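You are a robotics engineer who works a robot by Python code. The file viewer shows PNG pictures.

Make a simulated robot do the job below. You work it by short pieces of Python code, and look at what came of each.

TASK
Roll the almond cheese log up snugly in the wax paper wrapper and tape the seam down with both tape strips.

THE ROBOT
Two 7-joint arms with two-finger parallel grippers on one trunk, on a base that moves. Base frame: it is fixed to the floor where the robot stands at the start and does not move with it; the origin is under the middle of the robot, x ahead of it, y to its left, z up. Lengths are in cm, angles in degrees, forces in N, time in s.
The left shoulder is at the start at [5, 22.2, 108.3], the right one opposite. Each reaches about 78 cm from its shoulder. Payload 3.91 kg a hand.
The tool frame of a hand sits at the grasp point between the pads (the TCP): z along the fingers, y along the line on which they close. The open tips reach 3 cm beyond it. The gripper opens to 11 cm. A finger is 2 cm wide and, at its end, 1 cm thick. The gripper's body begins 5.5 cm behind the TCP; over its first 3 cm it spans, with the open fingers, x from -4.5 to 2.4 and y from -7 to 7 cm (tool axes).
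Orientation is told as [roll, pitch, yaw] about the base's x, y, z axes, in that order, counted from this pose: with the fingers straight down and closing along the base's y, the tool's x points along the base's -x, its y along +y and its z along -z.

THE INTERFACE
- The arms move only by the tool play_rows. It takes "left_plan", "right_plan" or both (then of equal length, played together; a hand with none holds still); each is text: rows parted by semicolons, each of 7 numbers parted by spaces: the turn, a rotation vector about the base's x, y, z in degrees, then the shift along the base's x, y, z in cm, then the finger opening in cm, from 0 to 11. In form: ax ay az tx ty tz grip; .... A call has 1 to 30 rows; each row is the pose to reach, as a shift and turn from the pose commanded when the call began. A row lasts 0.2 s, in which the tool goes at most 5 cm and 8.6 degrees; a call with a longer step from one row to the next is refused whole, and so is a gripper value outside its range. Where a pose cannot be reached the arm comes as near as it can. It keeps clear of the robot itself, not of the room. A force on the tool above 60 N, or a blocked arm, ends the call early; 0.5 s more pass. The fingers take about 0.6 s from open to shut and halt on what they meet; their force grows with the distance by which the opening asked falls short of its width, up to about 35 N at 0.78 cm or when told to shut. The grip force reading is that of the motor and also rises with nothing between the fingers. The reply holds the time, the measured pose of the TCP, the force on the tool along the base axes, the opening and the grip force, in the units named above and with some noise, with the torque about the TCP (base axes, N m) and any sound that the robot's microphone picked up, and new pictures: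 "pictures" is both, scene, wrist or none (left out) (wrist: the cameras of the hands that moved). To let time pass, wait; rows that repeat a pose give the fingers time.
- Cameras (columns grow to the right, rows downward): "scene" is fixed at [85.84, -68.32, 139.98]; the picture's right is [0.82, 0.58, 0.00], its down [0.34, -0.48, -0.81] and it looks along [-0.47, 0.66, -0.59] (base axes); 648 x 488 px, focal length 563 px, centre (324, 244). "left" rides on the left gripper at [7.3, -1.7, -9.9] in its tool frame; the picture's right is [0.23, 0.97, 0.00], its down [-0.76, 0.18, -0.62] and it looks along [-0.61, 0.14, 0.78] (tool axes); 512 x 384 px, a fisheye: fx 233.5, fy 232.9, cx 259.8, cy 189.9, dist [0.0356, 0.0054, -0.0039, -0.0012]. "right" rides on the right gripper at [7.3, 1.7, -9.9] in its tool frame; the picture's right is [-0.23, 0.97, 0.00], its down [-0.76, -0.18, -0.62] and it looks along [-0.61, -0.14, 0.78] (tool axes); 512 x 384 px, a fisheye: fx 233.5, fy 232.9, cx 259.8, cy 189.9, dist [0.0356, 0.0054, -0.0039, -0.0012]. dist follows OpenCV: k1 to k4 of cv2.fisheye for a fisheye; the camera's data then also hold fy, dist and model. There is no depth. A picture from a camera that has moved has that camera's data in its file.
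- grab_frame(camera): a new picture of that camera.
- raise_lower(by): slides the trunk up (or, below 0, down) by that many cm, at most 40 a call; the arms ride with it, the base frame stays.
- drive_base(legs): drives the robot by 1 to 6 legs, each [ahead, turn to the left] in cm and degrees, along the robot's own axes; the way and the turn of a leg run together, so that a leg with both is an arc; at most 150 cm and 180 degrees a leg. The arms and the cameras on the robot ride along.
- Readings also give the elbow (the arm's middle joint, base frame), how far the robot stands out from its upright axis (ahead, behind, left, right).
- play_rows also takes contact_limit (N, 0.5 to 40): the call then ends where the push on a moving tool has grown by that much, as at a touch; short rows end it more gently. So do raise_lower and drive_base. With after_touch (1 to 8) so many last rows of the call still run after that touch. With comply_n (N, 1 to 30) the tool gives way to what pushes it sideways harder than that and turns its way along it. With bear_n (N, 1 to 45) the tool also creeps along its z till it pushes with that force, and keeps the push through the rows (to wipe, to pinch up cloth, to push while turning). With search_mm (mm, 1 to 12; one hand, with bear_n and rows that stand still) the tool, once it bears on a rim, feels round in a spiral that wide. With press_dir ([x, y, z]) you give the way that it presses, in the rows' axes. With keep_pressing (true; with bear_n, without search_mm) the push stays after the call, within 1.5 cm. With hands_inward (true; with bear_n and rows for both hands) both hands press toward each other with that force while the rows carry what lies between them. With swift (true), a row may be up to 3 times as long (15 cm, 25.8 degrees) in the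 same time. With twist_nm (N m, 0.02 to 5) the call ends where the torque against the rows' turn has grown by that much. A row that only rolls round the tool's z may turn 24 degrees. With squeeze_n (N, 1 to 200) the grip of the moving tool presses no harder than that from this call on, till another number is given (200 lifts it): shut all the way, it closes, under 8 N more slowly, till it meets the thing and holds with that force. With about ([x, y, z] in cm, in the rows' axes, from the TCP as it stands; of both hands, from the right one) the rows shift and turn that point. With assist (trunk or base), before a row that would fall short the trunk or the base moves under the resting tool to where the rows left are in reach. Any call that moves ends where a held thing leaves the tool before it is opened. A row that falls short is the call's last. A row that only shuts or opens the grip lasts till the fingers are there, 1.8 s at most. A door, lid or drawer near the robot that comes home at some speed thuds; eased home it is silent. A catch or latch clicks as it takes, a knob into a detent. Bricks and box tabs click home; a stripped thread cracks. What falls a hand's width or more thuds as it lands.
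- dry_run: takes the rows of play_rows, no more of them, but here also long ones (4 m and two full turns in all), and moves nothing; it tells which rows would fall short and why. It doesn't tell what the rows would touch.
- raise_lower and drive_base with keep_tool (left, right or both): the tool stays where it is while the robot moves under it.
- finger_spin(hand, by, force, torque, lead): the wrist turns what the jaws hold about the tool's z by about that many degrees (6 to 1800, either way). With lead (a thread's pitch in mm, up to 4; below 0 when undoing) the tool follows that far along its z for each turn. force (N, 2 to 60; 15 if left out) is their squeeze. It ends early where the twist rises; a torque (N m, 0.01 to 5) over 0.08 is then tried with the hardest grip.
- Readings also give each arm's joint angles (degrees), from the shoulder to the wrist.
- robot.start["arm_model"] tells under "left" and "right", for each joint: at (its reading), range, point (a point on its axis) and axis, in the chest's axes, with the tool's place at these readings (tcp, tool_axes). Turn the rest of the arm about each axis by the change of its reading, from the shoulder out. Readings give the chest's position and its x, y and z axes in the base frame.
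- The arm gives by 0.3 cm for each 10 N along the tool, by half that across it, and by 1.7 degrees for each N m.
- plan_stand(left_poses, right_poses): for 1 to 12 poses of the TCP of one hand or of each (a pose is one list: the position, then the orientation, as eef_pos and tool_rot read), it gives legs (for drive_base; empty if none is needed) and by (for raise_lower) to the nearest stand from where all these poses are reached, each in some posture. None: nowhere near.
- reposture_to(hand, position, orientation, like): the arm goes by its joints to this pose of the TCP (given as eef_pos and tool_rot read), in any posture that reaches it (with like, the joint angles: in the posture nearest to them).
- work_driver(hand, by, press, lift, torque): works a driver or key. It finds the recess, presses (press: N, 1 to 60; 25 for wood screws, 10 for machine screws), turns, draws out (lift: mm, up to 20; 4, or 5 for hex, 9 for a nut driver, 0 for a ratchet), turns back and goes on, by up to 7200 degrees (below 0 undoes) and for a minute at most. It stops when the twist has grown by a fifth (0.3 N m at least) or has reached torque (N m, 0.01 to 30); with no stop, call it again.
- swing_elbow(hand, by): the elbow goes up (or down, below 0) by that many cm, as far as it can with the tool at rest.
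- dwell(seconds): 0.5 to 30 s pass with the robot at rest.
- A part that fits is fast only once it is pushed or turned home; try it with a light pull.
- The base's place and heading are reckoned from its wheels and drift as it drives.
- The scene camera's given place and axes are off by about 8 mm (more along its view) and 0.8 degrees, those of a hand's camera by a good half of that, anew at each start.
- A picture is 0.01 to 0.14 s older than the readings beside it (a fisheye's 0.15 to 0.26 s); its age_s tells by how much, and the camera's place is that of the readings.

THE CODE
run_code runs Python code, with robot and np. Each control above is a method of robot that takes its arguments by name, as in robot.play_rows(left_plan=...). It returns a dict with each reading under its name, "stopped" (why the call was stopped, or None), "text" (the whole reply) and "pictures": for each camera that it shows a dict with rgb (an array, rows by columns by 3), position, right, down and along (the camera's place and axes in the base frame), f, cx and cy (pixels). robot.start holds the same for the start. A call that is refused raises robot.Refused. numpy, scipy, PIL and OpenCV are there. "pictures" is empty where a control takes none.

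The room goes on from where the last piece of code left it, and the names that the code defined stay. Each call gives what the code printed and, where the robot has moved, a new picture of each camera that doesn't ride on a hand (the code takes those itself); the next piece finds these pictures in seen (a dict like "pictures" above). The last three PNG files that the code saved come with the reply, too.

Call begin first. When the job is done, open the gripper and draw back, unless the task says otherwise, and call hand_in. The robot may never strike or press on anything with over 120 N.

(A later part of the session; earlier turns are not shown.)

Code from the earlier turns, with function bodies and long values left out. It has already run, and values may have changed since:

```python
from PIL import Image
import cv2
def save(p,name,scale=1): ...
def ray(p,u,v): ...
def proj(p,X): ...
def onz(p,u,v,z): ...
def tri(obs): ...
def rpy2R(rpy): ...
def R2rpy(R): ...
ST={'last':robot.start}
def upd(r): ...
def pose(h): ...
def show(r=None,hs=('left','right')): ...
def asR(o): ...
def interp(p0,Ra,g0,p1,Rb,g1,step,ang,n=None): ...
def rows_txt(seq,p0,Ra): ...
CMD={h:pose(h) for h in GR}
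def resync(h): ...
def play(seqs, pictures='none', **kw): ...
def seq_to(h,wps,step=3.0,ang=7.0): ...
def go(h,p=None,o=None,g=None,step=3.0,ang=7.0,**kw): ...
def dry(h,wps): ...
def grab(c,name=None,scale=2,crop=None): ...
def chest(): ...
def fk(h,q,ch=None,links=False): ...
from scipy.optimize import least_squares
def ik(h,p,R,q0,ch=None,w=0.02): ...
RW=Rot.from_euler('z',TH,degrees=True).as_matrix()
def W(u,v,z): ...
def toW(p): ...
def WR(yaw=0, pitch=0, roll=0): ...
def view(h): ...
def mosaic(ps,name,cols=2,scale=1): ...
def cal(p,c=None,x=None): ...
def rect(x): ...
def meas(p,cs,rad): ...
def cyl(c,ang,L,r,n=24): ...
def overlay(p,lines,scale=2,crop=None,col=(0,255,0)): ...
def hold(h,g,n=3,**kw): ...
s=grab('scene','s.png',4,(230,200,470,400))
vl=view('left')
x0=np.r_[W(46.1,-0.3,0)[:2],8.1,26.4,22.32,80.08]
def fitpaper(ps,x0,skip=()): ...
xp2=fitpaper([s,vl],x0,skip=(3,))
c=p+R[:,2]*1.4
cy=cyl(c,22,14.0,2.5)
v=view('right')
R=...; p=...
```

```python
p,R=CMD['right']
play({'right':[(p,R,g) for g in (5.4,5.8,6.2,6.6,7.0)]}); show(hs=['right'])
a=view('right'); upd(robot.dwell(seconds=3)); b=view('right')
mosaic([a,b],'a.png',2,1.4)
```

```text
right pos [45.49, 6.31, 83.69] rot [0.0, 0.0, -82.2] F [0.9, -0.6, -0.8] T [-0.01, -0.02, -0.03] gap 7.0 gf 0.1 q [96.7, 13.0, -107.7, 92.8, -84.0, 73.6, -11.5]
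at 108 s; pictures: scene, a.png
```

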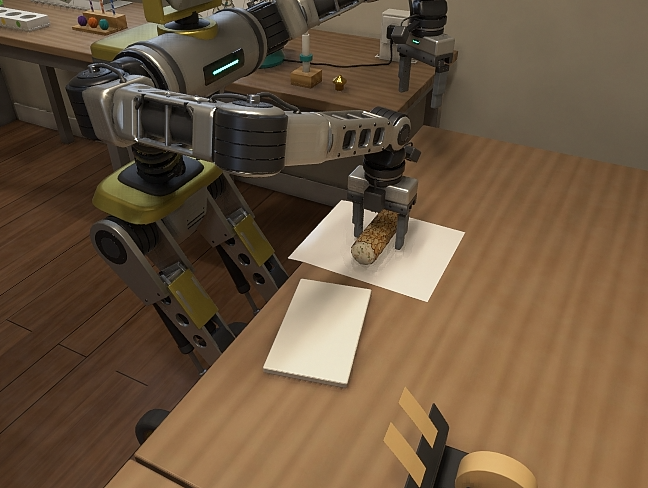

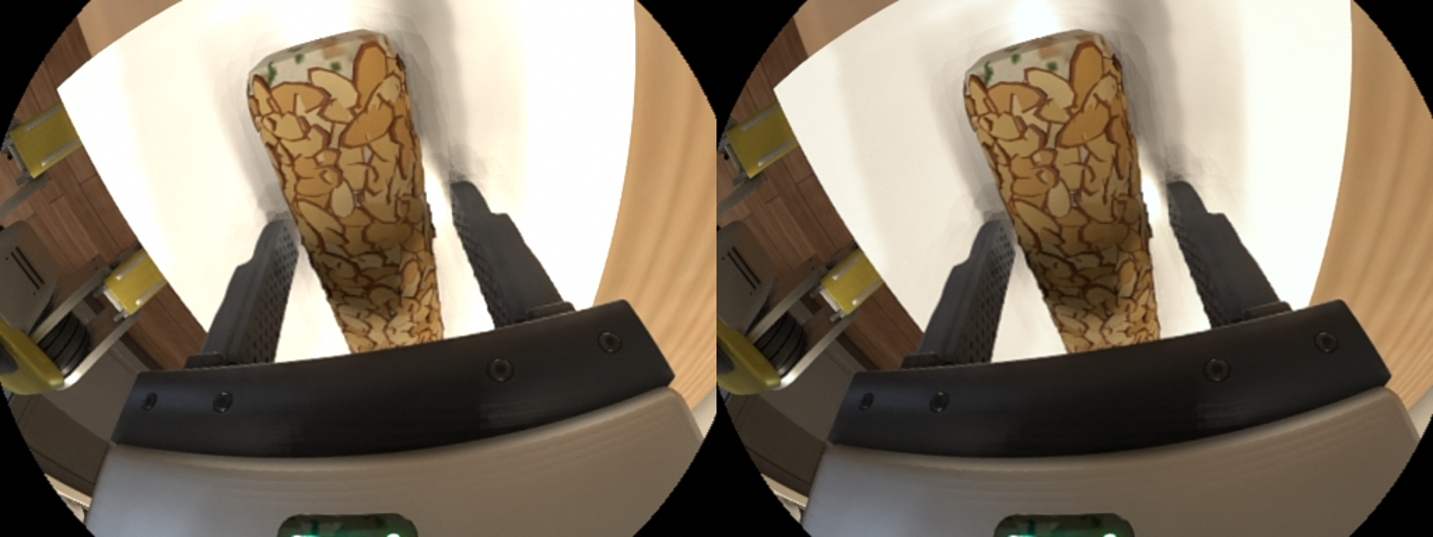

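```python
go('right',W(46,-0.35,92)); go('right',W(44,-22,100))
def tipPose(tip,R,d=3.0): return np.array(tip)-R[:,2]*d
def path_ik(h,poses,q0,ch=None):
    q=np.array(q0,float); out=[]
    for p,R in poses:
        q,e=ik(h,p,R,q,ch); out.append((q.round(0),round(e,2)))
    return out
ch=chest()
def chs(du=0,dz=0): return (ch[0]+W(du,0,dz),ch[1])
for h,sg in (('left',1),('right',-1)):
  for name,yaw,q0 in (('cam out, J7 big',-90*sg,[97,13,-107,93,-84,74,160]),('cam out flipped',-90*sg,[97,13,-107,93,96,-74,-11]),('cam in',90*sg,[97,13,-107,93,-84,74,-11])):
    print(h,name)
    poses=[]
    for tip,pit,rol in [((34.5,0,80),-50,0),((38,0,88),-30,0),((46,0,90),0,0),((51,0,86),30,0),((46,4.5*sg,82.3),35,-12*sg),((46,4.5*sg,82.3),0,-12*sg),((46,4.5*sg,82.3),-35,-12*sg)]:
        R=WR(yaw,pit,rol); poses.append((tipPose(W(*tip),R),R))
    for q,e in path_ik(h,poses,q0,chs()): print('   ',q,e)
print(WR(-90,0,-12)[:,2])
```

```text
left cam out, J7 big
    [  50.   17.  -79.  134. -162.  113.  170.] 9.64
    [  54.   16.  -67.  129. -146.  113.  170.] 5.59
    [  76.   10.  -64.   92. -104.  113.  167.] 0.0
    [ 85.  -8. -82.  30. -80. 113. 132.] 0.01
    [ 74.  16. -77.  64. -73. 104. 145.] 0.0
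    [  73.   30.  -76.  103. -100.   87.  161.] 0.0
    [  56.   33.  -73.  128. -148.   88.  170.] 0.0
left cam out flipped
    [  87.   -7. -122.  132.   37. -111.   55.] 0.0
    [ 95.  11. -95. 129.  64. -98.  27.] 0.0
    [ 89.  14. -81.  92.  89. -99. -12.] 0.0
    [  85.   -8.  -82.   30.  100. -113.  -48.] 0.0
    [  74.   16.  -77.   64.  107. -104.  -35.] 0.0
    [ 73.  30. -76. 103.  80. -87. -19.] 0.0
    [ 66.  35. -83. 128.  35. -84.  -3.] 0.0
left cam in
    [  87.   -7. -122.  132. -143.  111.   55.] 0.0
    [  95.   12.  -95.  129. -116.   98.   27.] 0.0
    [ 89.  14. -81.  93. -91.  99. -11.] 0.0
    [ 85.  -8. -82.  31. -80. 113. -48.] 0.0
    [ 74.  16. -77.  64. -73. 104. -35.] 0.0
    [  73.   30.  -76.  103. -100.   87.  -19.] 0.0
    [  66.   35.  -83.  129. -145.   84.   -3.] 0.0
right cam out, J7 big
    [  49.   18.  -79.  135. -162.  113.  170.] 9.66
    [  54.   16.  -67.  130. -146.  113.  170.] 5.61
    [  75.   10.  -64.   93. -104.  113.  167.] 0.0
    [ 85.  -7. -82.  32. -80. 113. 133.] 0.0
    [ 74.  16. -77.  65. -73. 104. 145.] 0.0
    [  72.   30.  -76.  104. -100.   87.  161.] 0.0
    [  55.   34.  -73.  129. -148.   88.  170.] 0.0
right cam out flipped
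    [  87.   -7. -122.  132.   37. -111.   55.] 0.0
    [ 95.  12. -95. 130.  64. -98.  27.] 0.0
    [ 89.  14. -81.  93.  89. -99. -11.] 0.0
    [  85.   -7.  -82.   32.  100. -113.  -47.] 0.0
    [  74.   16.  -77.   65.  107. -104.  -35.] 0.0
    [ 72.  30. -76. 104.  80. -87. -19.] 0.0
    [ 65.  36. -83. 129.  35. -84.  -3.] 0.0
right cam in
    [  87.   -7. -122.  132. -143.  111.   55.] 0.0
    [  95.   12.  -95.  130. -116.   98.   27.] 0.0
    [ 89.  14. -81.  93. -91.  99. -11.] 0.0
    [ 85.  -7. -82.  32. -80. 113. -47.] 0.0
    [ 74.  16. -77.  65. -73. 104. -35.] 0.0
    [  72.   30.  -76.  104. -100.   87.  -19.] 0.0
    [  65.   36.  -83.  129. -145.   84.   -3.] 0.0
[ 0.03 -0.21 -0.98]
at 111 s; pictures: scene
```

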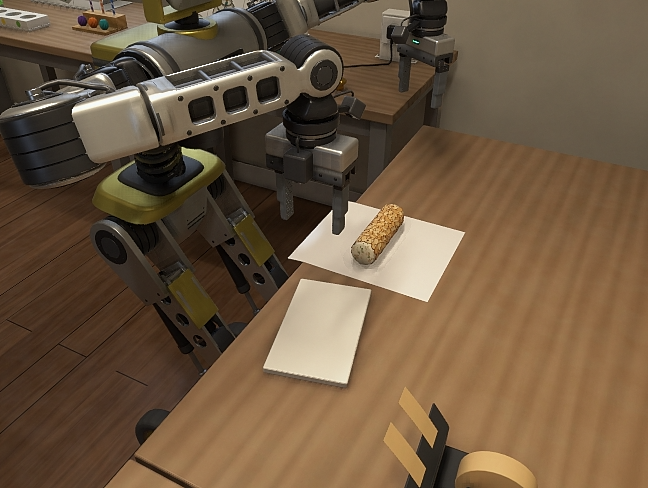

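```python
def repost(h,p,R,like):
    q,e=ik(h,p,R,like); print('ik',q,e)
    r=upd(robot.reposture_to(hand=h,position=[float(x) for x in p],orientation=[float(x) for x in R2rpy(R)],like=[float(x) for x in q]))
    resync(h); show(hs=[h]); return r
go('left',W(40,28,108),WR(60))
go('right',W(38,-28,108),WR(-60))
try:
    repost('left',W(42,24,104),WR(-90,-20,-20),[97,40,-100,100,90,-74,-11])
except robot.Refused as e: print(e)
```

```text
ik [110.38  75.82 -84.24 124.22 106.85 -80.01 -42.13] 0.0007345831404765416
left pos [38.15, 29.89, 103.98] rot [21.3, -18.8, -88.8] F [-0.2, -0.2, -0.4] T [0.05, 0.02, 0.02] gap 8.99 gf 0.1 q [114.9, 75.9, -89.1, 124.0, 107.6, -79.0, -42.7]
at 119 s; pictures: scene
```

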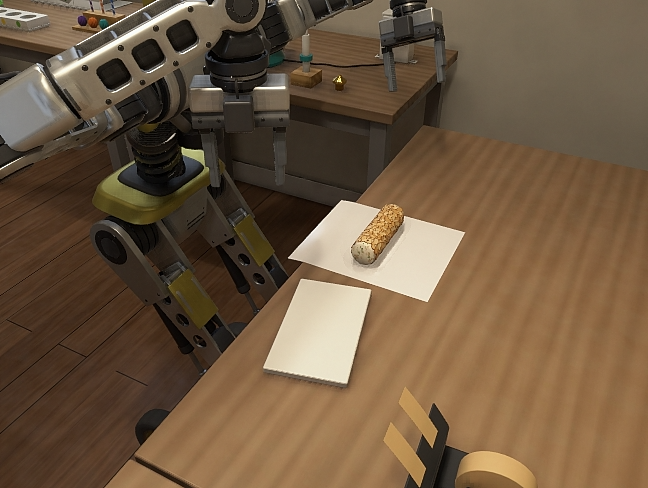

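```python
try:
    repost('right',W(42,-24,104),WR(90,-20,20),[97,40,-100,100,90,-74,-11])
except robot.Refused as e: print(e)
def TP(tip,yaw,pit,rol,g=None,d=3.0):
    R=WR(yaw,pit,rol); return (tipPose(W(*tip),R,d),R,g)
dry('left',[TP((33,10,90),-90,-50,-10),TP((31.5,1,79.8),-90,-60,-10),TP((34.6,1,79.8),-90,-60,-10),TP((37.5,1,87.4),-90,-40,-10),TP((43.5,1,90),-90,0,-10),TP((48,1,88.2),-90,35,-10)])
s=grab('scene','s.png',2)
```

```text
ik [110.5   76.03 -84.18 124.16 106.96 -80.22 -42.14] 0.0007356515064176334
right pos [44.93, -17.72, 103.98] rot [-21.2, -18.9, 105.4] F [0.2, 0.9, -0.5] T [0.0, 0.04, -0.02] gap 7.0 gf 0.0 q [109.8, 76.3, -83.9, 124.4, 106.6, -79.9, -42.3]
left hand would fall short: row 1, 2, 3, 4, 5 (row 1: joint 4 at its end (1 is at the shoulder); short by 14.3 cm and 21.0 degrees; another posture of the arm reaches the last pose; with assist the robot looks for a place from which the rows are in reach)
at 123 s; pictures: scene, s.png
```

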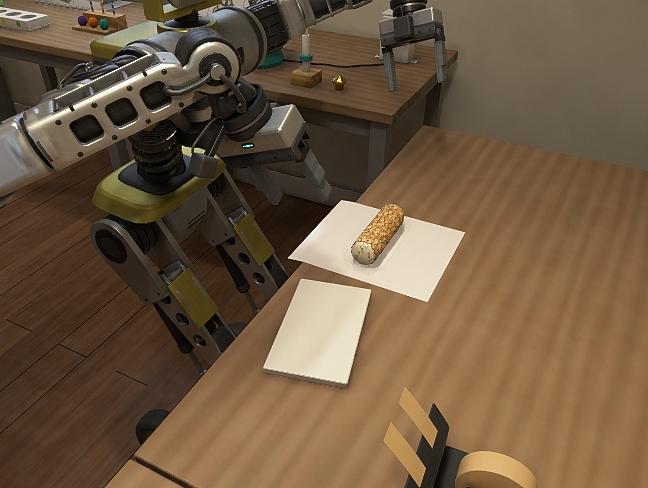

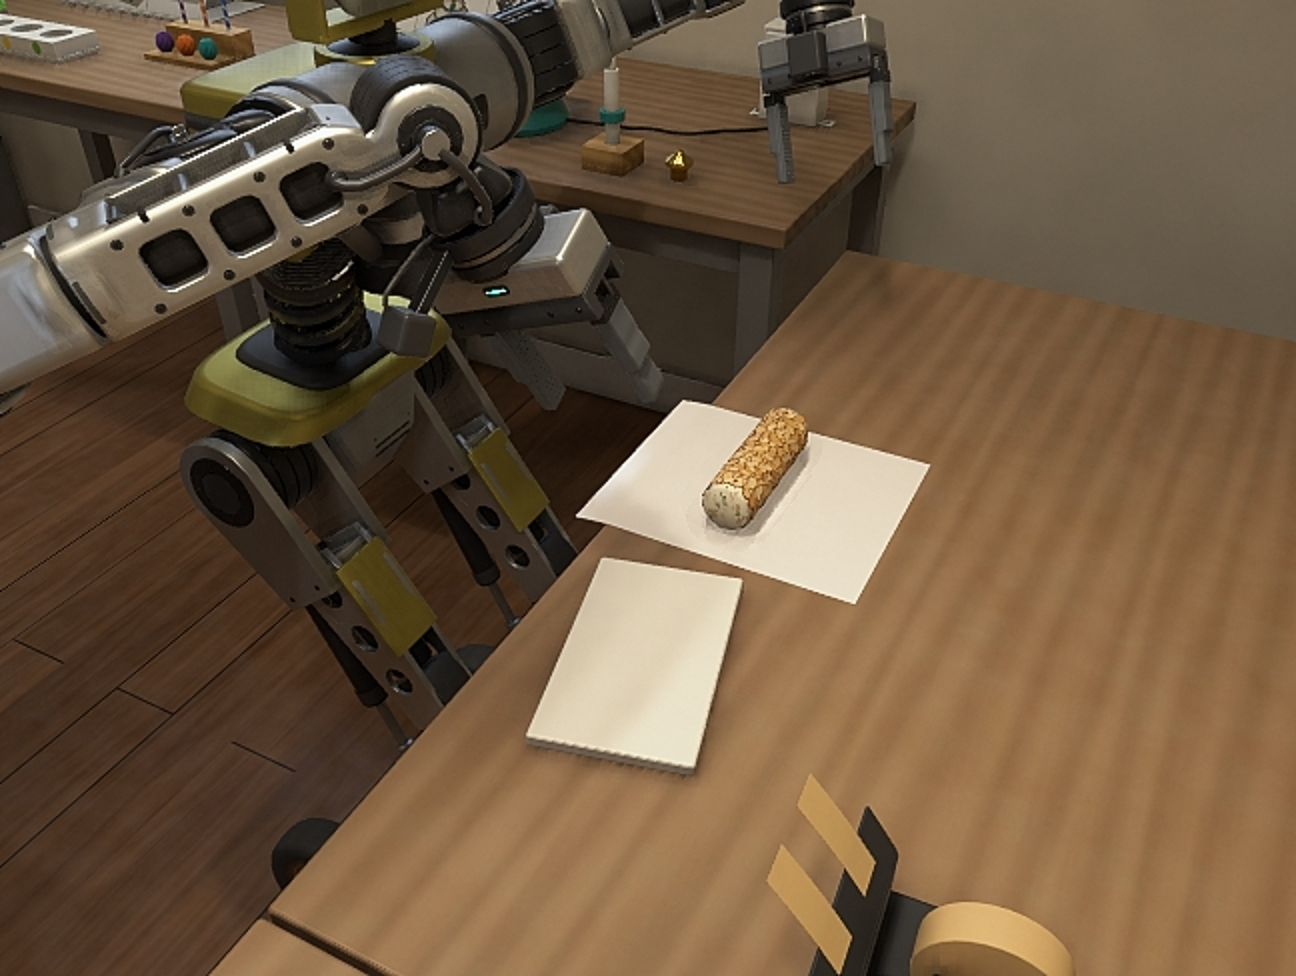

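```python
for rol in (0,-12):
    dry('left',[TP((42,8,92),-90,-20,rol),TP((36,1,86),-90,-35,rol),TP((33.4,1,82.5),-90,-45,rol),TP((33.4,1,79.8),-90,-45,rol),TP((34.6,1,79.8),-90,-45,rol),TP((37.5,1,87.4),-90,-30,rol),TP((43.5,1,90),-90,0,rol),TP((48,1,88.2),-90,35,rol)])
```

```text
every row is in reach
left hand would fall short: row 3 (row 3: joint 4 at its end (1 is at the shoulder); short by 2.5 cm and 5.0 degrees; another posture of the arm reaches the last pose; with assist the robot looks for a place from which the rows are in reach)
at 123 s; pictures: scene
```

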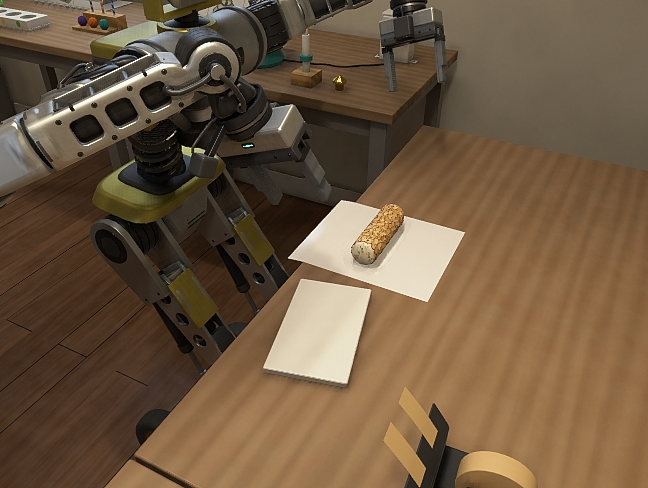

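```python
go('right',W(44,-21,93),WR(90,0,30),11); show(hs=['right'])
play({'left':seq_to('left',[TP((42,8,94),-90,-20,0,5.0),TP((35.5,0,87),-90,-35,0),TP((33.4,0,83.5),-90,-45,0)],2.0,5)}); show(hs=['left'])
a=view('left'); b=view('right')
mosaic([a,b],'a.png',1,2)
```

```text
right pos [46.64, -14.41, 92.93] rot [0.1, -30.0, 98.3] F [0.4, 0.2, 0.3] T [-0.02, 0.03, 0.0] gap 10.98 gf 0.0 q [92.5, 68.0, -90.5, 112.0, 114.0, -71.0, -49.6]
left pos [30.82, 4.56, 85.63] rot [44.9, -0.4, -81.6] F [0.0, -0.7, -0.3] T [0.0, 0.0, -0.02] gap 5.01 gf 0.0 q [100.4, -8.6, -116.2, 136.4, 52.3, -101.8, 59.1]
at 130 s; pictures: scene, a.png
```

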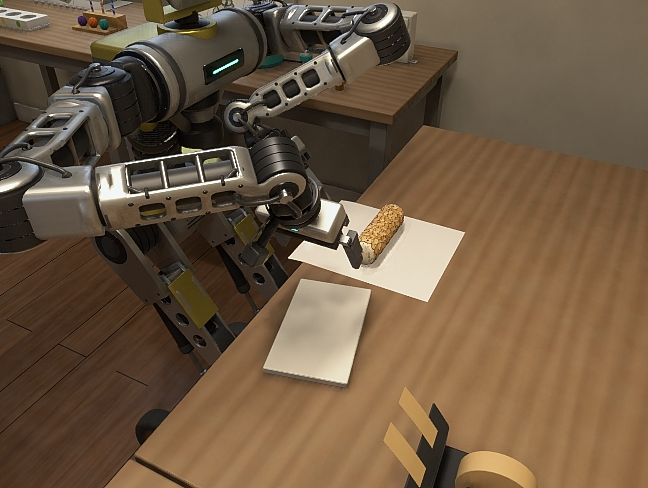

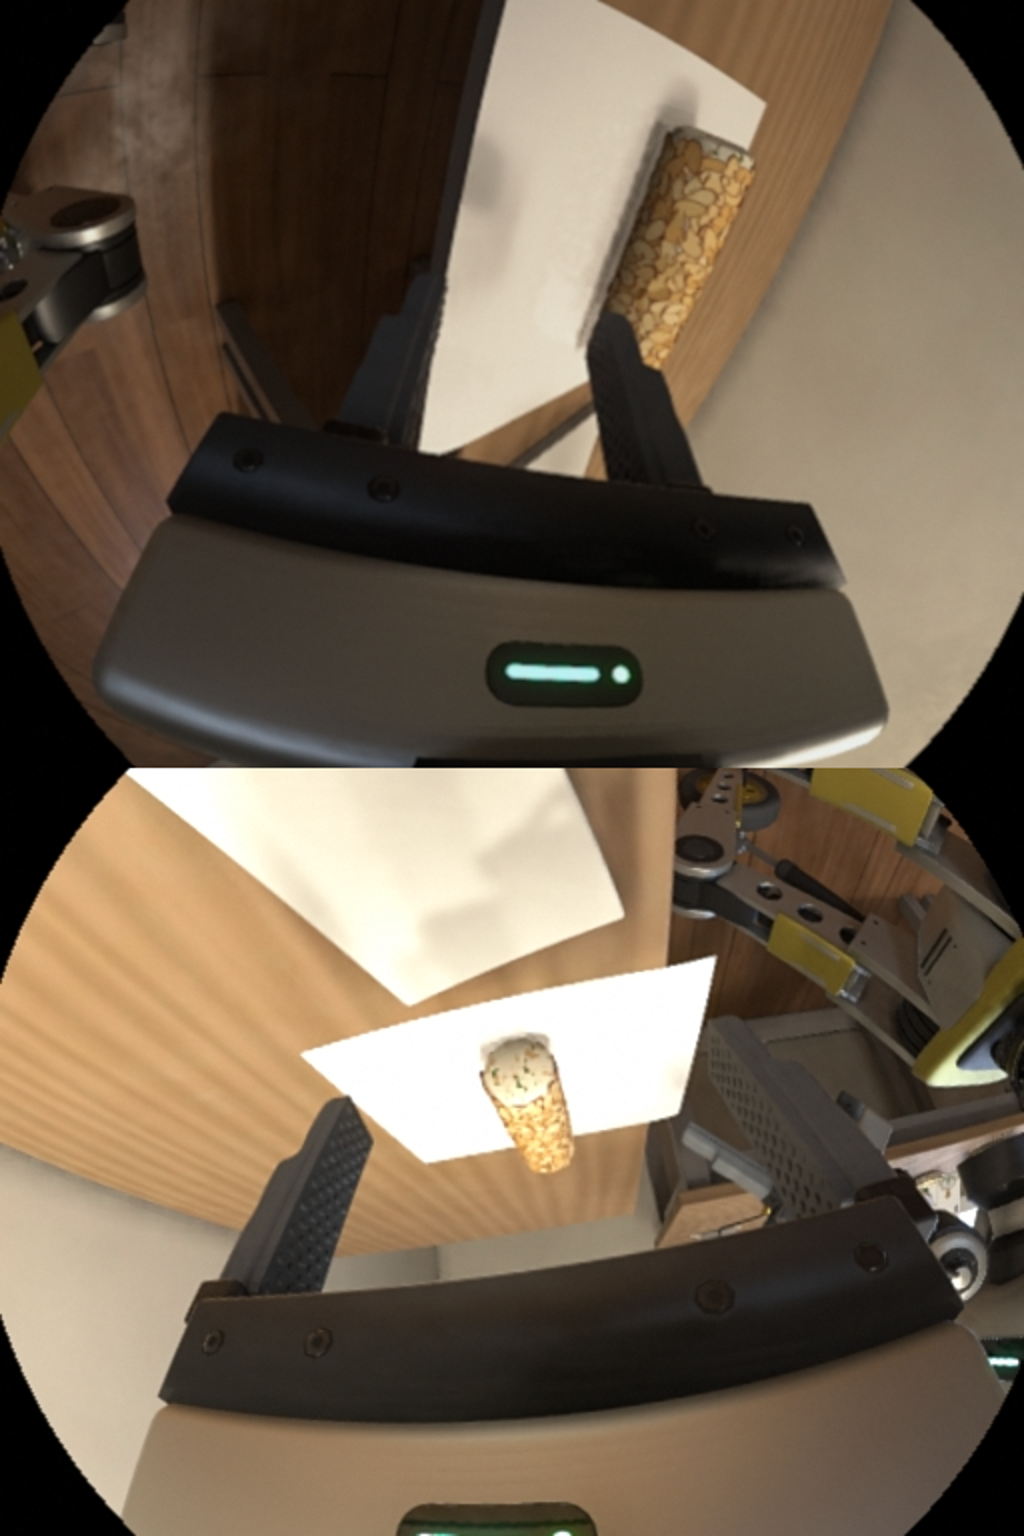

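```python
def virt(p,target,width=24,size=(800,560),lines=(),gamma=1.0):
    q=cal(p); o=q['position']; t=W(*target); a=t-o; D=np.linalg.norm(a); a/=D
    rt=np.cross(a,[0,0,1.]); rt/=np.linalg.norm(rt); dn=np.cross(a,rt)
    f=size[0]*D/width; xs,ys=np.meshgrid(np.arange(size[0])-size[0]/2,np.arange(size[1])-size[1]/2)
    X=o+a+xs.reshape(-1,1)/f*rt+ys.reshape(-1,1)/f*dn
    uv=proj(q,X).reshape(size[1],size[0],2).astype(np.float32)
    im=cv2.remap(p['rgb'],uv[...,0],uv[...,1],cv2.INTER_CUBIC)
    if gamma!=1: im=(255*(im/255.)**gamma).astype(np.uint8)
    V=dict(position=o,right=rt,down=dn,along=a,f=f,cx=size[0]/2,cy=size[1]/2,rgb=im)
    for l in lines:
        l=np.array(l,float); u=proj(V,l)
        if len(l)==1: cv2.circle(im,tuple(int(round(x)) for x in u[0]),3,(255,0,0),1)
        else: cv2.polylines(im,[np.round(u*16).astype(np.int32)],False,(0,200,0),1,cv2.LINE_AA,4)
    return V
def circ(u,v,z,r):
    t=np.linspace(0,2*np.pi,49); return np.array([W(u+r*np.cos(a),v,z+r*np.sin(a)) for a in t])
def onv(V,x,y,v):
    o,d=ray(V,x,y); o=toW(o); d=toW(d); return o+d*(v-o[1])/d[1]
go('right',W(42,-19,95),WR(90,0,25),11)
play({'left':seq_to('left',[TP((33.2,0,83),-90,-45,0,5.0),TP((33.2,0,79.9),-90,-45,0),TP((34.5,0,79.9),-90,-45,0,4.0)],0.5,5)},contact_limit=4); show(hs=['left'])
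a=view('left'); b=view('right')
mosaic([virt(a,(35,0,80),16),virt(b,(40,-3,82),24)],'a.png',1,1)
```

```text
left pos [31.94, 4.54, 82.02] rot [44.7, 0.1, -81.8] F [0.7, -0.2, 0.4] T [0.03, 0.03, -0.01] gap 4.01 gf 0.0 q [96.3, -9.9, -124.3, 131.4, 45.6, -98.0, 59.8]
at 135 s; pictures: scene, a.png
```

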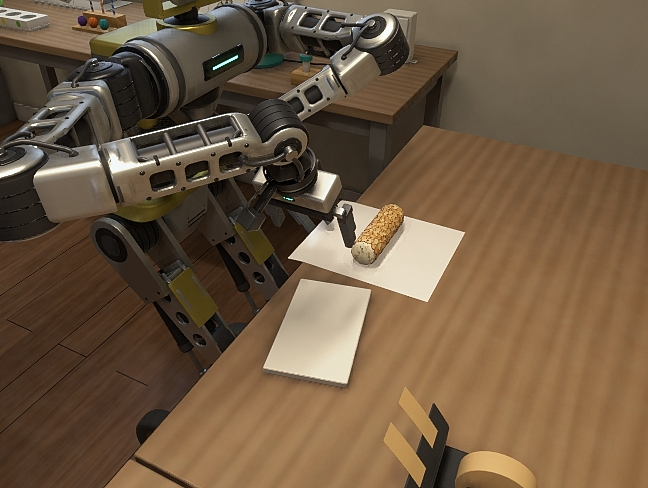

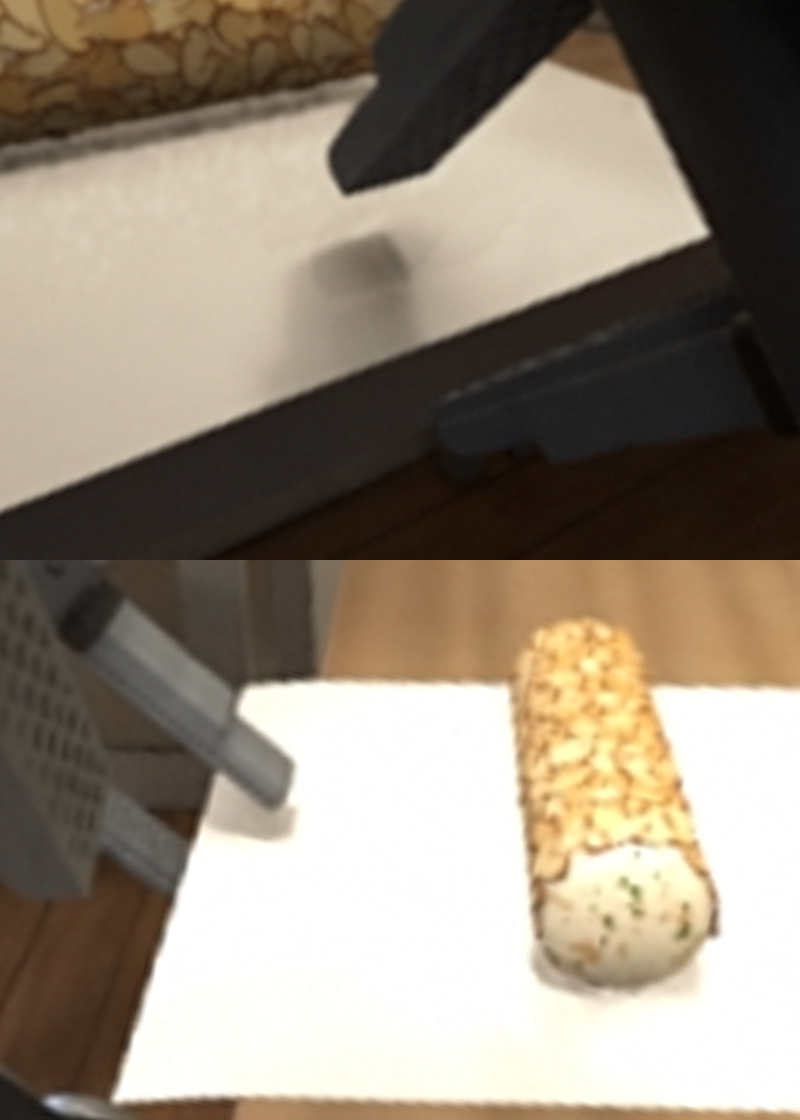

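```python
play({'left':seq_to('left',[TP((34.8,0,80.3),-90,-45,0,2.0),TP((35.2,0,82.0),-90,-45,0,1.0)],0.3,5)},contact_limit=4); show(hs=['left'])
a=view('left'); b=view('right')
mosaic([virt(a,(35,0,81),16),virt(b,(40,-3,82),24)],'a.png',1,1)
```

```text
left pos [32.74, 4.77, 84.28] rot [44.7, 0.2, -81.8] F [-0.5, 0.4, 0.3] T [0.0, 0.0, -0.04] gap 0.98 gf 0.0 q [99.3, -7.5, -120.7, 132.9, 48.2, -97.7, 57.0]
at 138 s; pictures: scene, a.png
```

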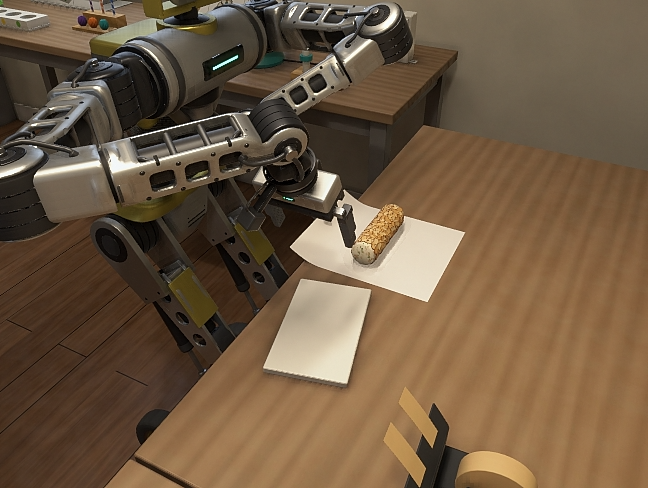

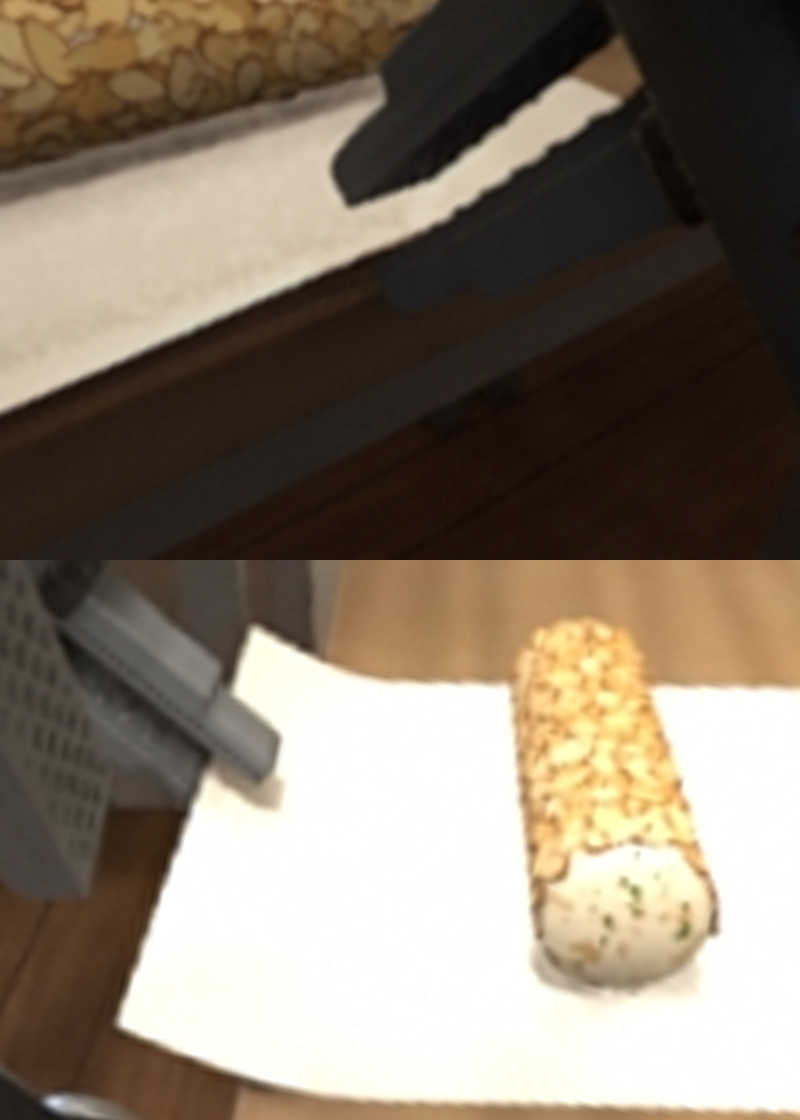

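```python
def plane(p,v,u0=30,u1=62,z0=78,z1=94,s=30,grid=True,lines=(),gamma=1):
    q=cal(p); us,zs=np.meshgrid(np.arange(u0,u1,1/s),np.arange(z1,z0,-1/s))
    X=(RW@np.stack([us.ravel(),np.full(us.size,v),zs.ravel()])).T
    uv=proj(q,X).reshape(*us.shape,2).astype(np.float32)
    im=cv2.remap(p['rgb'],uv[...,0],uv[...,1],cv2.INTER_CUBIC)
    if gamma!=1: im=(255*(im/255.)**gamma).astype(np.uint8)
    if grid:
        for u in range(int(np.ceil(u0)),int(u1)):
            for z in range(int(np.ceil(z0)),int(z1)+1):
                cv2.circle(im,(int((u-u0)*s),int((z1-z)*s)),2 if (u%5==0 and z%5==0) else 1,(0,0,255),-1)
            if u%2==0: cv2.putText(im,str(u),(int((u-u0)*s)-8,12),0,.4,(0,0,255),1)
        for z in range(int(np.ceil(z0)),int(z1)):
            if z%2==0: cv2.putText(im,str(z),(0,int((z1-z)*s)+4),0,.4,(0,0,255),1)
    for (cu,cz,r) in lines: cv2.circle(im,(int((cu-u0)*s*16),int((z1-cz)*s*16)),int(r*s*16),(0,200,0),1,cv2.LINE_AA,4)
    return im
play({'left':seq_to('left',[TP((35.3,0,82.0),-90,-45,0,0.5)],0.3,5)})
hold('left',0,3,squeeze_n=8); show(hs=['left'])
a=view('left'); b=view('right')
mosaic([virt(a,(35,0,81),16),plane(b,-11.5),plane(b,-7.5,lines=[(46,82.55,2.5)])],'a.png',1,1)
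```

```text
left pos [32.82, 4.78, 84.16] rot [44.7, 0.2, -81.8] F [0.0, -0.5, 0.4] T [0.0, -0.03, 0.03] gap 0.17 gf 7.4 q [99.3, -7.4, -120.7, 132.7, 48.2, -97.6, 56.9]
at 141 s; pictures: scene, a.png
```

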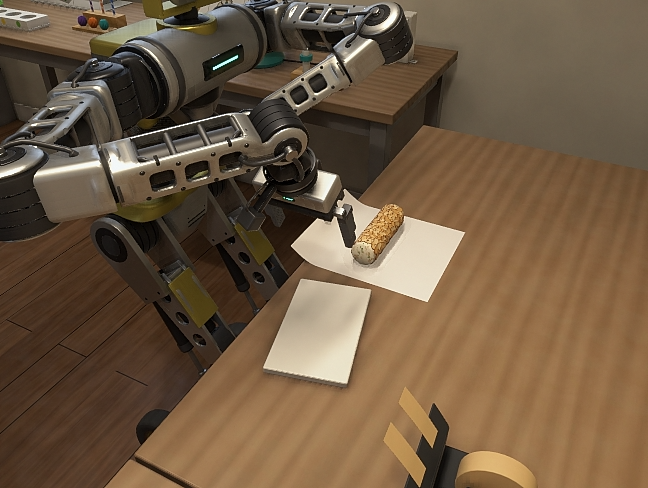

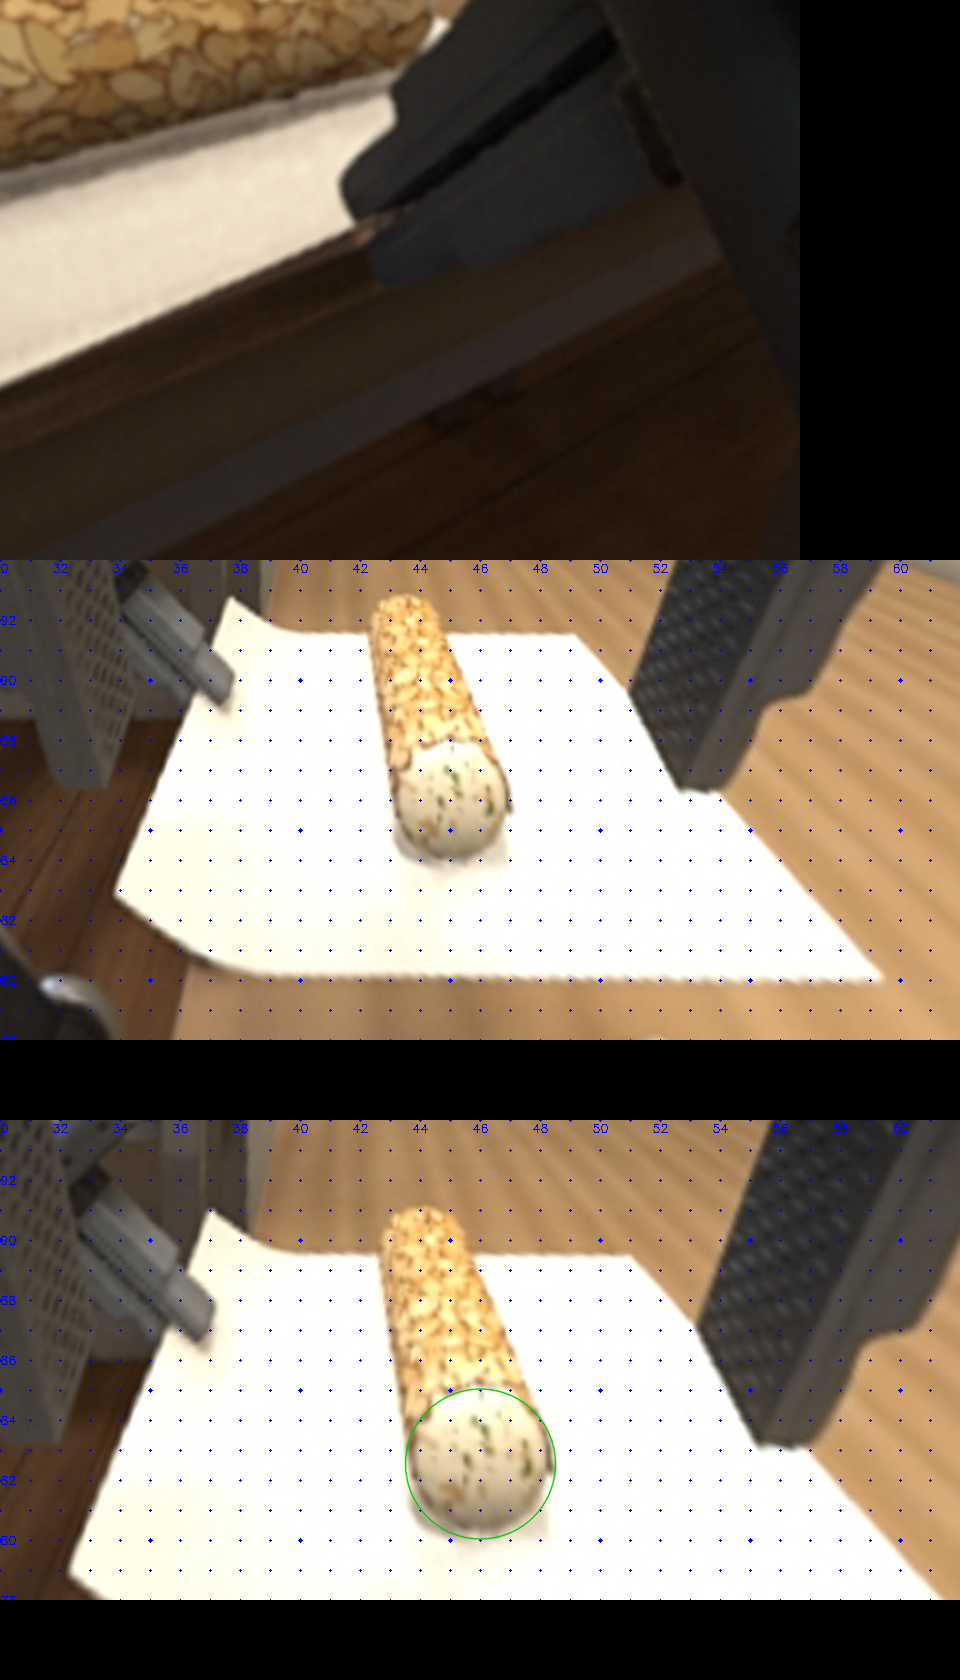

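```python
def invol(th,Lp,cu=46.0,r=2.6,cz=82.6):
    t=np.radians(th); l=Lp-r*t
    return (cu-r*np.sin(t)-l*np.cos(t),cz-r*np.cos(t)+l*np.sin(t))
wps=[]
for th,pit,Lp in [(20,-45,11.2),(30,-42,11.2),(40,-36,11.2),(50,-29,11.2),(60,-21,11.2),(70,-13,11.2),(80,-5,11.2),(90,3,11.2)]:
    u,z=invol(th,Lp); wps.append(TP((u,0,z),-90,pit,0,0))
    print(th,u,z)
go('right',W(45,-20,95),WR(90,0,25),11)
play({'left':seq_to('left',wps,0.6,2.5)},contact_limit=4); show(hs=['left'])
b=view('right')
mosaic([plane(b,-11.5,z1=96),plane(b,-7.5,z1=96,lines=[(46,82.55,2.5)])],'a.png',1,1)
```

```text
20 35.43902824440033 83.67701715552698
30 36.17948506436653 85.26765554188266
40 37.139534217781836 86.64075461765424
50 38.26750204280848 87.77035027037331
60 39.509690766716034 88.64154534888122
70 40.812600305579146 89.25037208568307
80 42.125032599896855 89.60322891164283
90 43.4 89.71592955033326
left pos [43.04, 6.2, 92.62] rot [-3.1, -0.3, -81.8] F [-0.1, 0.4, -0.1] T [0.04, 0.01, -0.01] gap 0.17 gf 7.2 q [99.7, 15.0, -95.8, 96.3, 102.1, -86.0, -9.9]
at 150 s; pictures: scene, a.png
```

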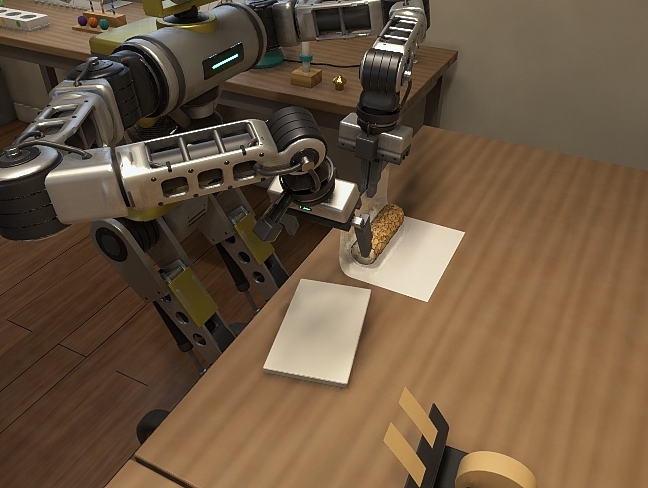

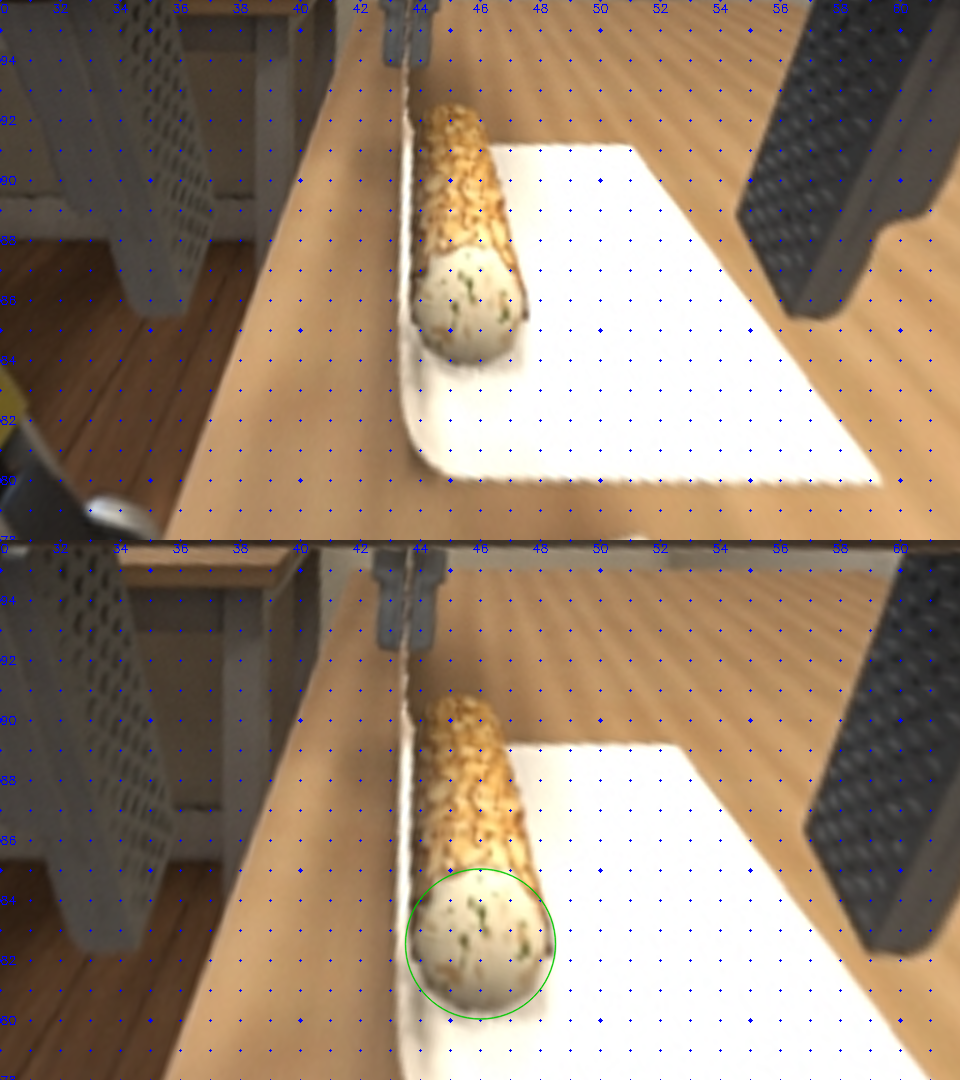

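```python
wps=[]
for th,pit,Lp in [(100,10,11.25),(110,17,11.3),(120,24,11.35),(130,30,11.4),(140,34,11.4),(150,37,11.4)]:
    u,z=invol(th,Lp); wps.append(TP((u,0,z),-90,pit,0,0))
    print(th,u,z)
dry('left',wps)
```

```text
100 44.60505140642346 89.66165665812153
110 45.714384809312406 89.41717015335664
120 46.7006203170493 89.01350998594441
130 47.54412225745885 88.48509519756833
140 48.19497968572348 87.83586559699611
150 48.677841669381394 87.1482740084506
every row is in reach
at 150 s; pictures: scene
```

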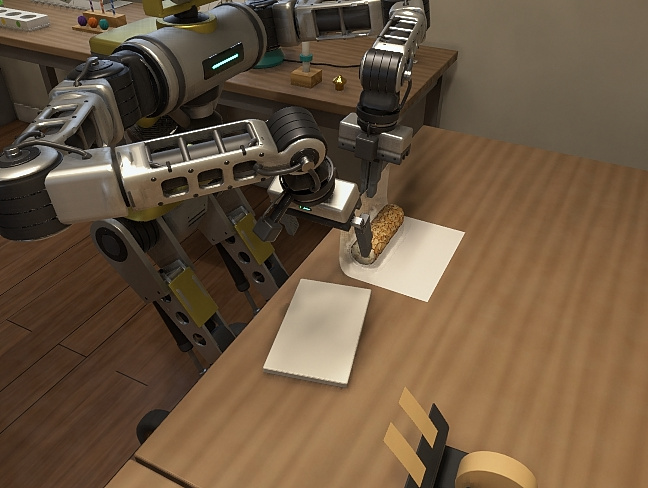

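```python
play({'left':seq_to('left',wps,0.5,2.5)},contact_limit=4); show(hs=['left'])
b=view('right'); a=view('left')
mosaic([plane(b,-11.5,38,62,z1=94,s=36),plane(b,-7.5,38,62,z1=94,s=36,lines=[(46,82.55,2.5)])],'a.png',1,1)
save(a,'l.png',2)
```

```text
left pos [49.8, 7.18, 89.6] rot [-36.8, 0.1, -81.8] F [0.2, -0.6, 0.2] T [0.03, -0.04, -0.03] gap 0.17 gf 6.9 q [87.5, -7.8, -95.7, 31.0, 117.3, -113.5, -47.3]
at 155 s; pictures: scene, a.png, l.png
```

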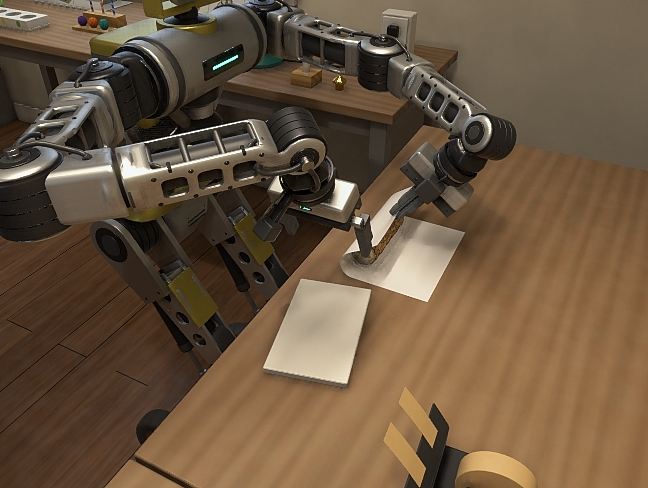

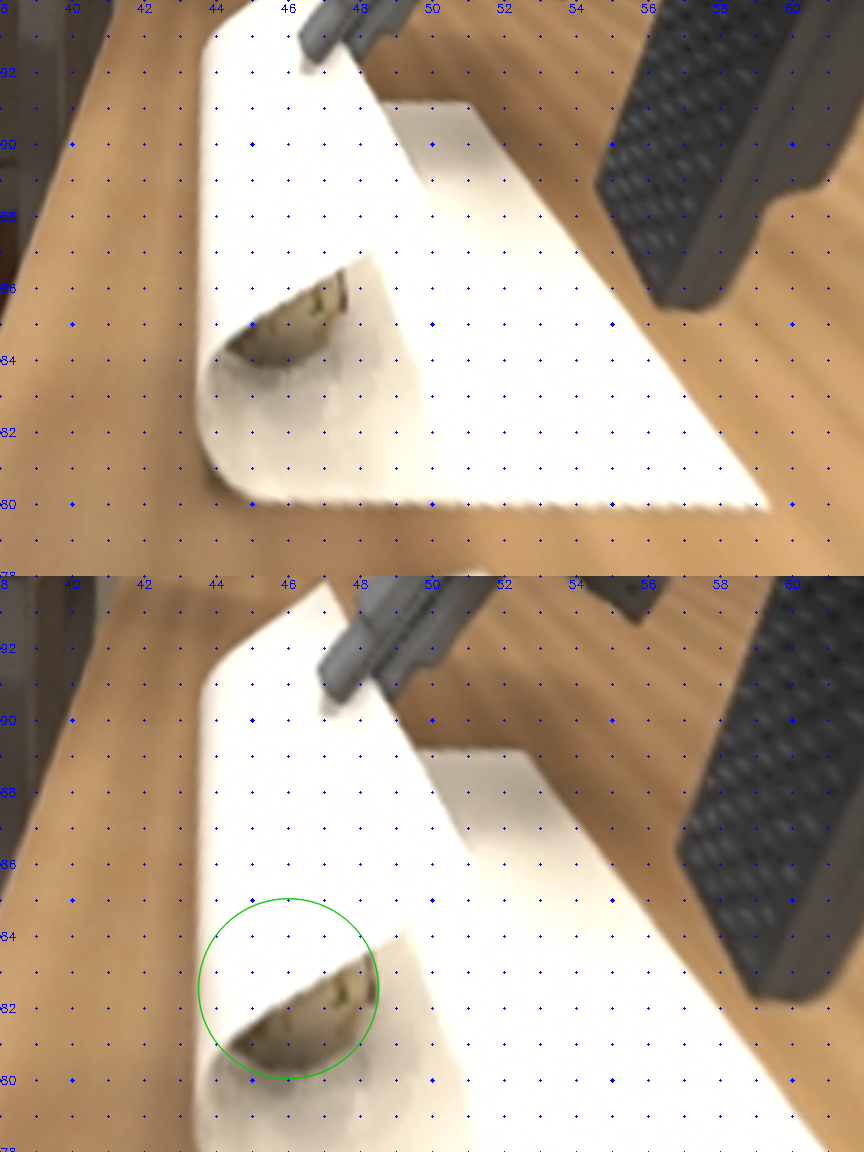

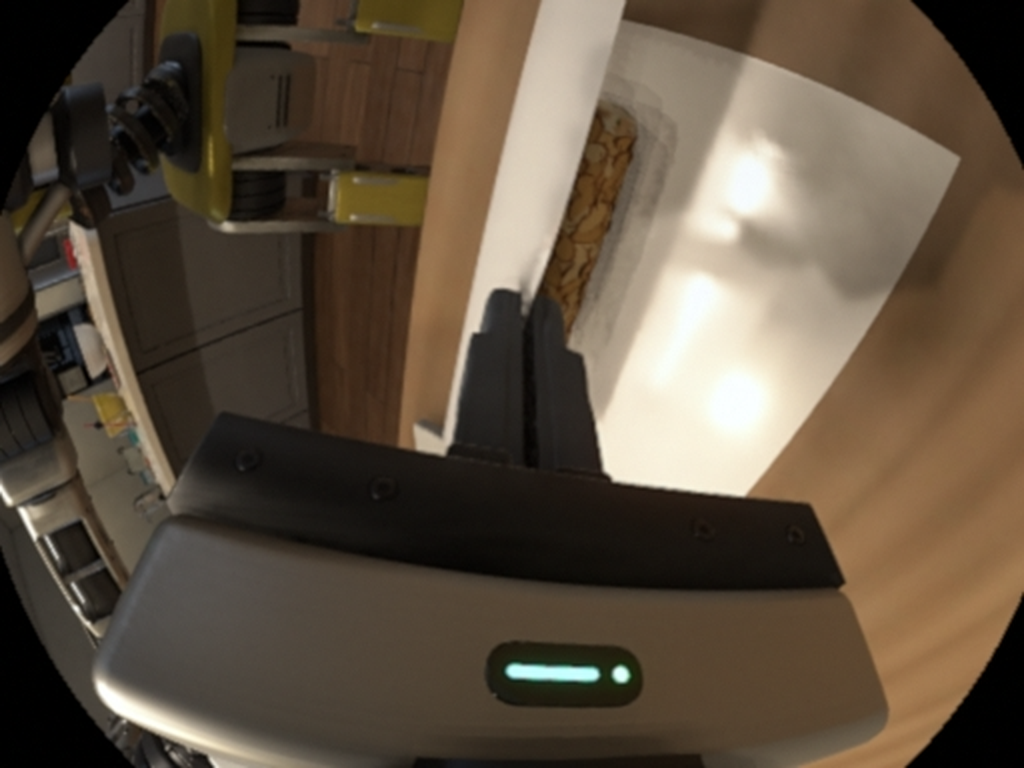

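```python
u,z=invol(157,11.6); print(u,z)
play({'left':seq_to('left',[TP((u,0,z),-90,33,0,0)],0.2,1.5)},contact_limit=4); show(hs=['left'])
b=view('right'); i1=plane(b,-11.5,38,62,z1=90,s=36,lines=[(46,82.55,2.6)]); i2=plane(b,-7.5,38,62,z1=90,s=36,lines=[(46,82.55,2.5)])
w=[TP((42,-14,92),90,-20,20,0.3),TP((43.7,-5.5,88.2),90,-22,12,0.3)]
dry('right',w)
play({'right':seq_to('right',w,1.2,4)},contact_limit=4); show()
a=view('left'); b=view('right')
mosaic([i1,i2],'a.png',1,1)
mosaic([a,b],'b.png',1,2)
```

```text
49.103879284761675 86.74205557018976
left pos [50.2, 7.24, 89.32] rot [-33.3, -0.1, -81.9] F [0.5, -0.3, -0.1] T [-0.01, 0.03, -0.01] gap 0.17 gf 7.2 q [88.1, -5.3, -95.5, 36.6, 116.0, -109.9, -45.3]
every row is in reach
left pos [50.2, 7.23, 89.32] rot [-33.3, 0.0, -81.9] F [-0.8, 0.0, -0.6] T [-0.02, 0.01, 0.04] gap 0.17 gf 7.3 q [90.5, -5.3, -99.6, 36.9, 120.9, -109.2, -45.6]
right pos [43.06, 0.28, 90.86] rot [-22.7, -10.9, 102.9] F [-0.3, 0.3, 0.2] T [-0.01, 0.01, 0.02] gap 0.3 gf 0.0 q [97.6, 37.4, -96.9, 127.8, 70.6, -73.1, 2.0]
at 165 s; pictures: scene, a.png, b.png
```

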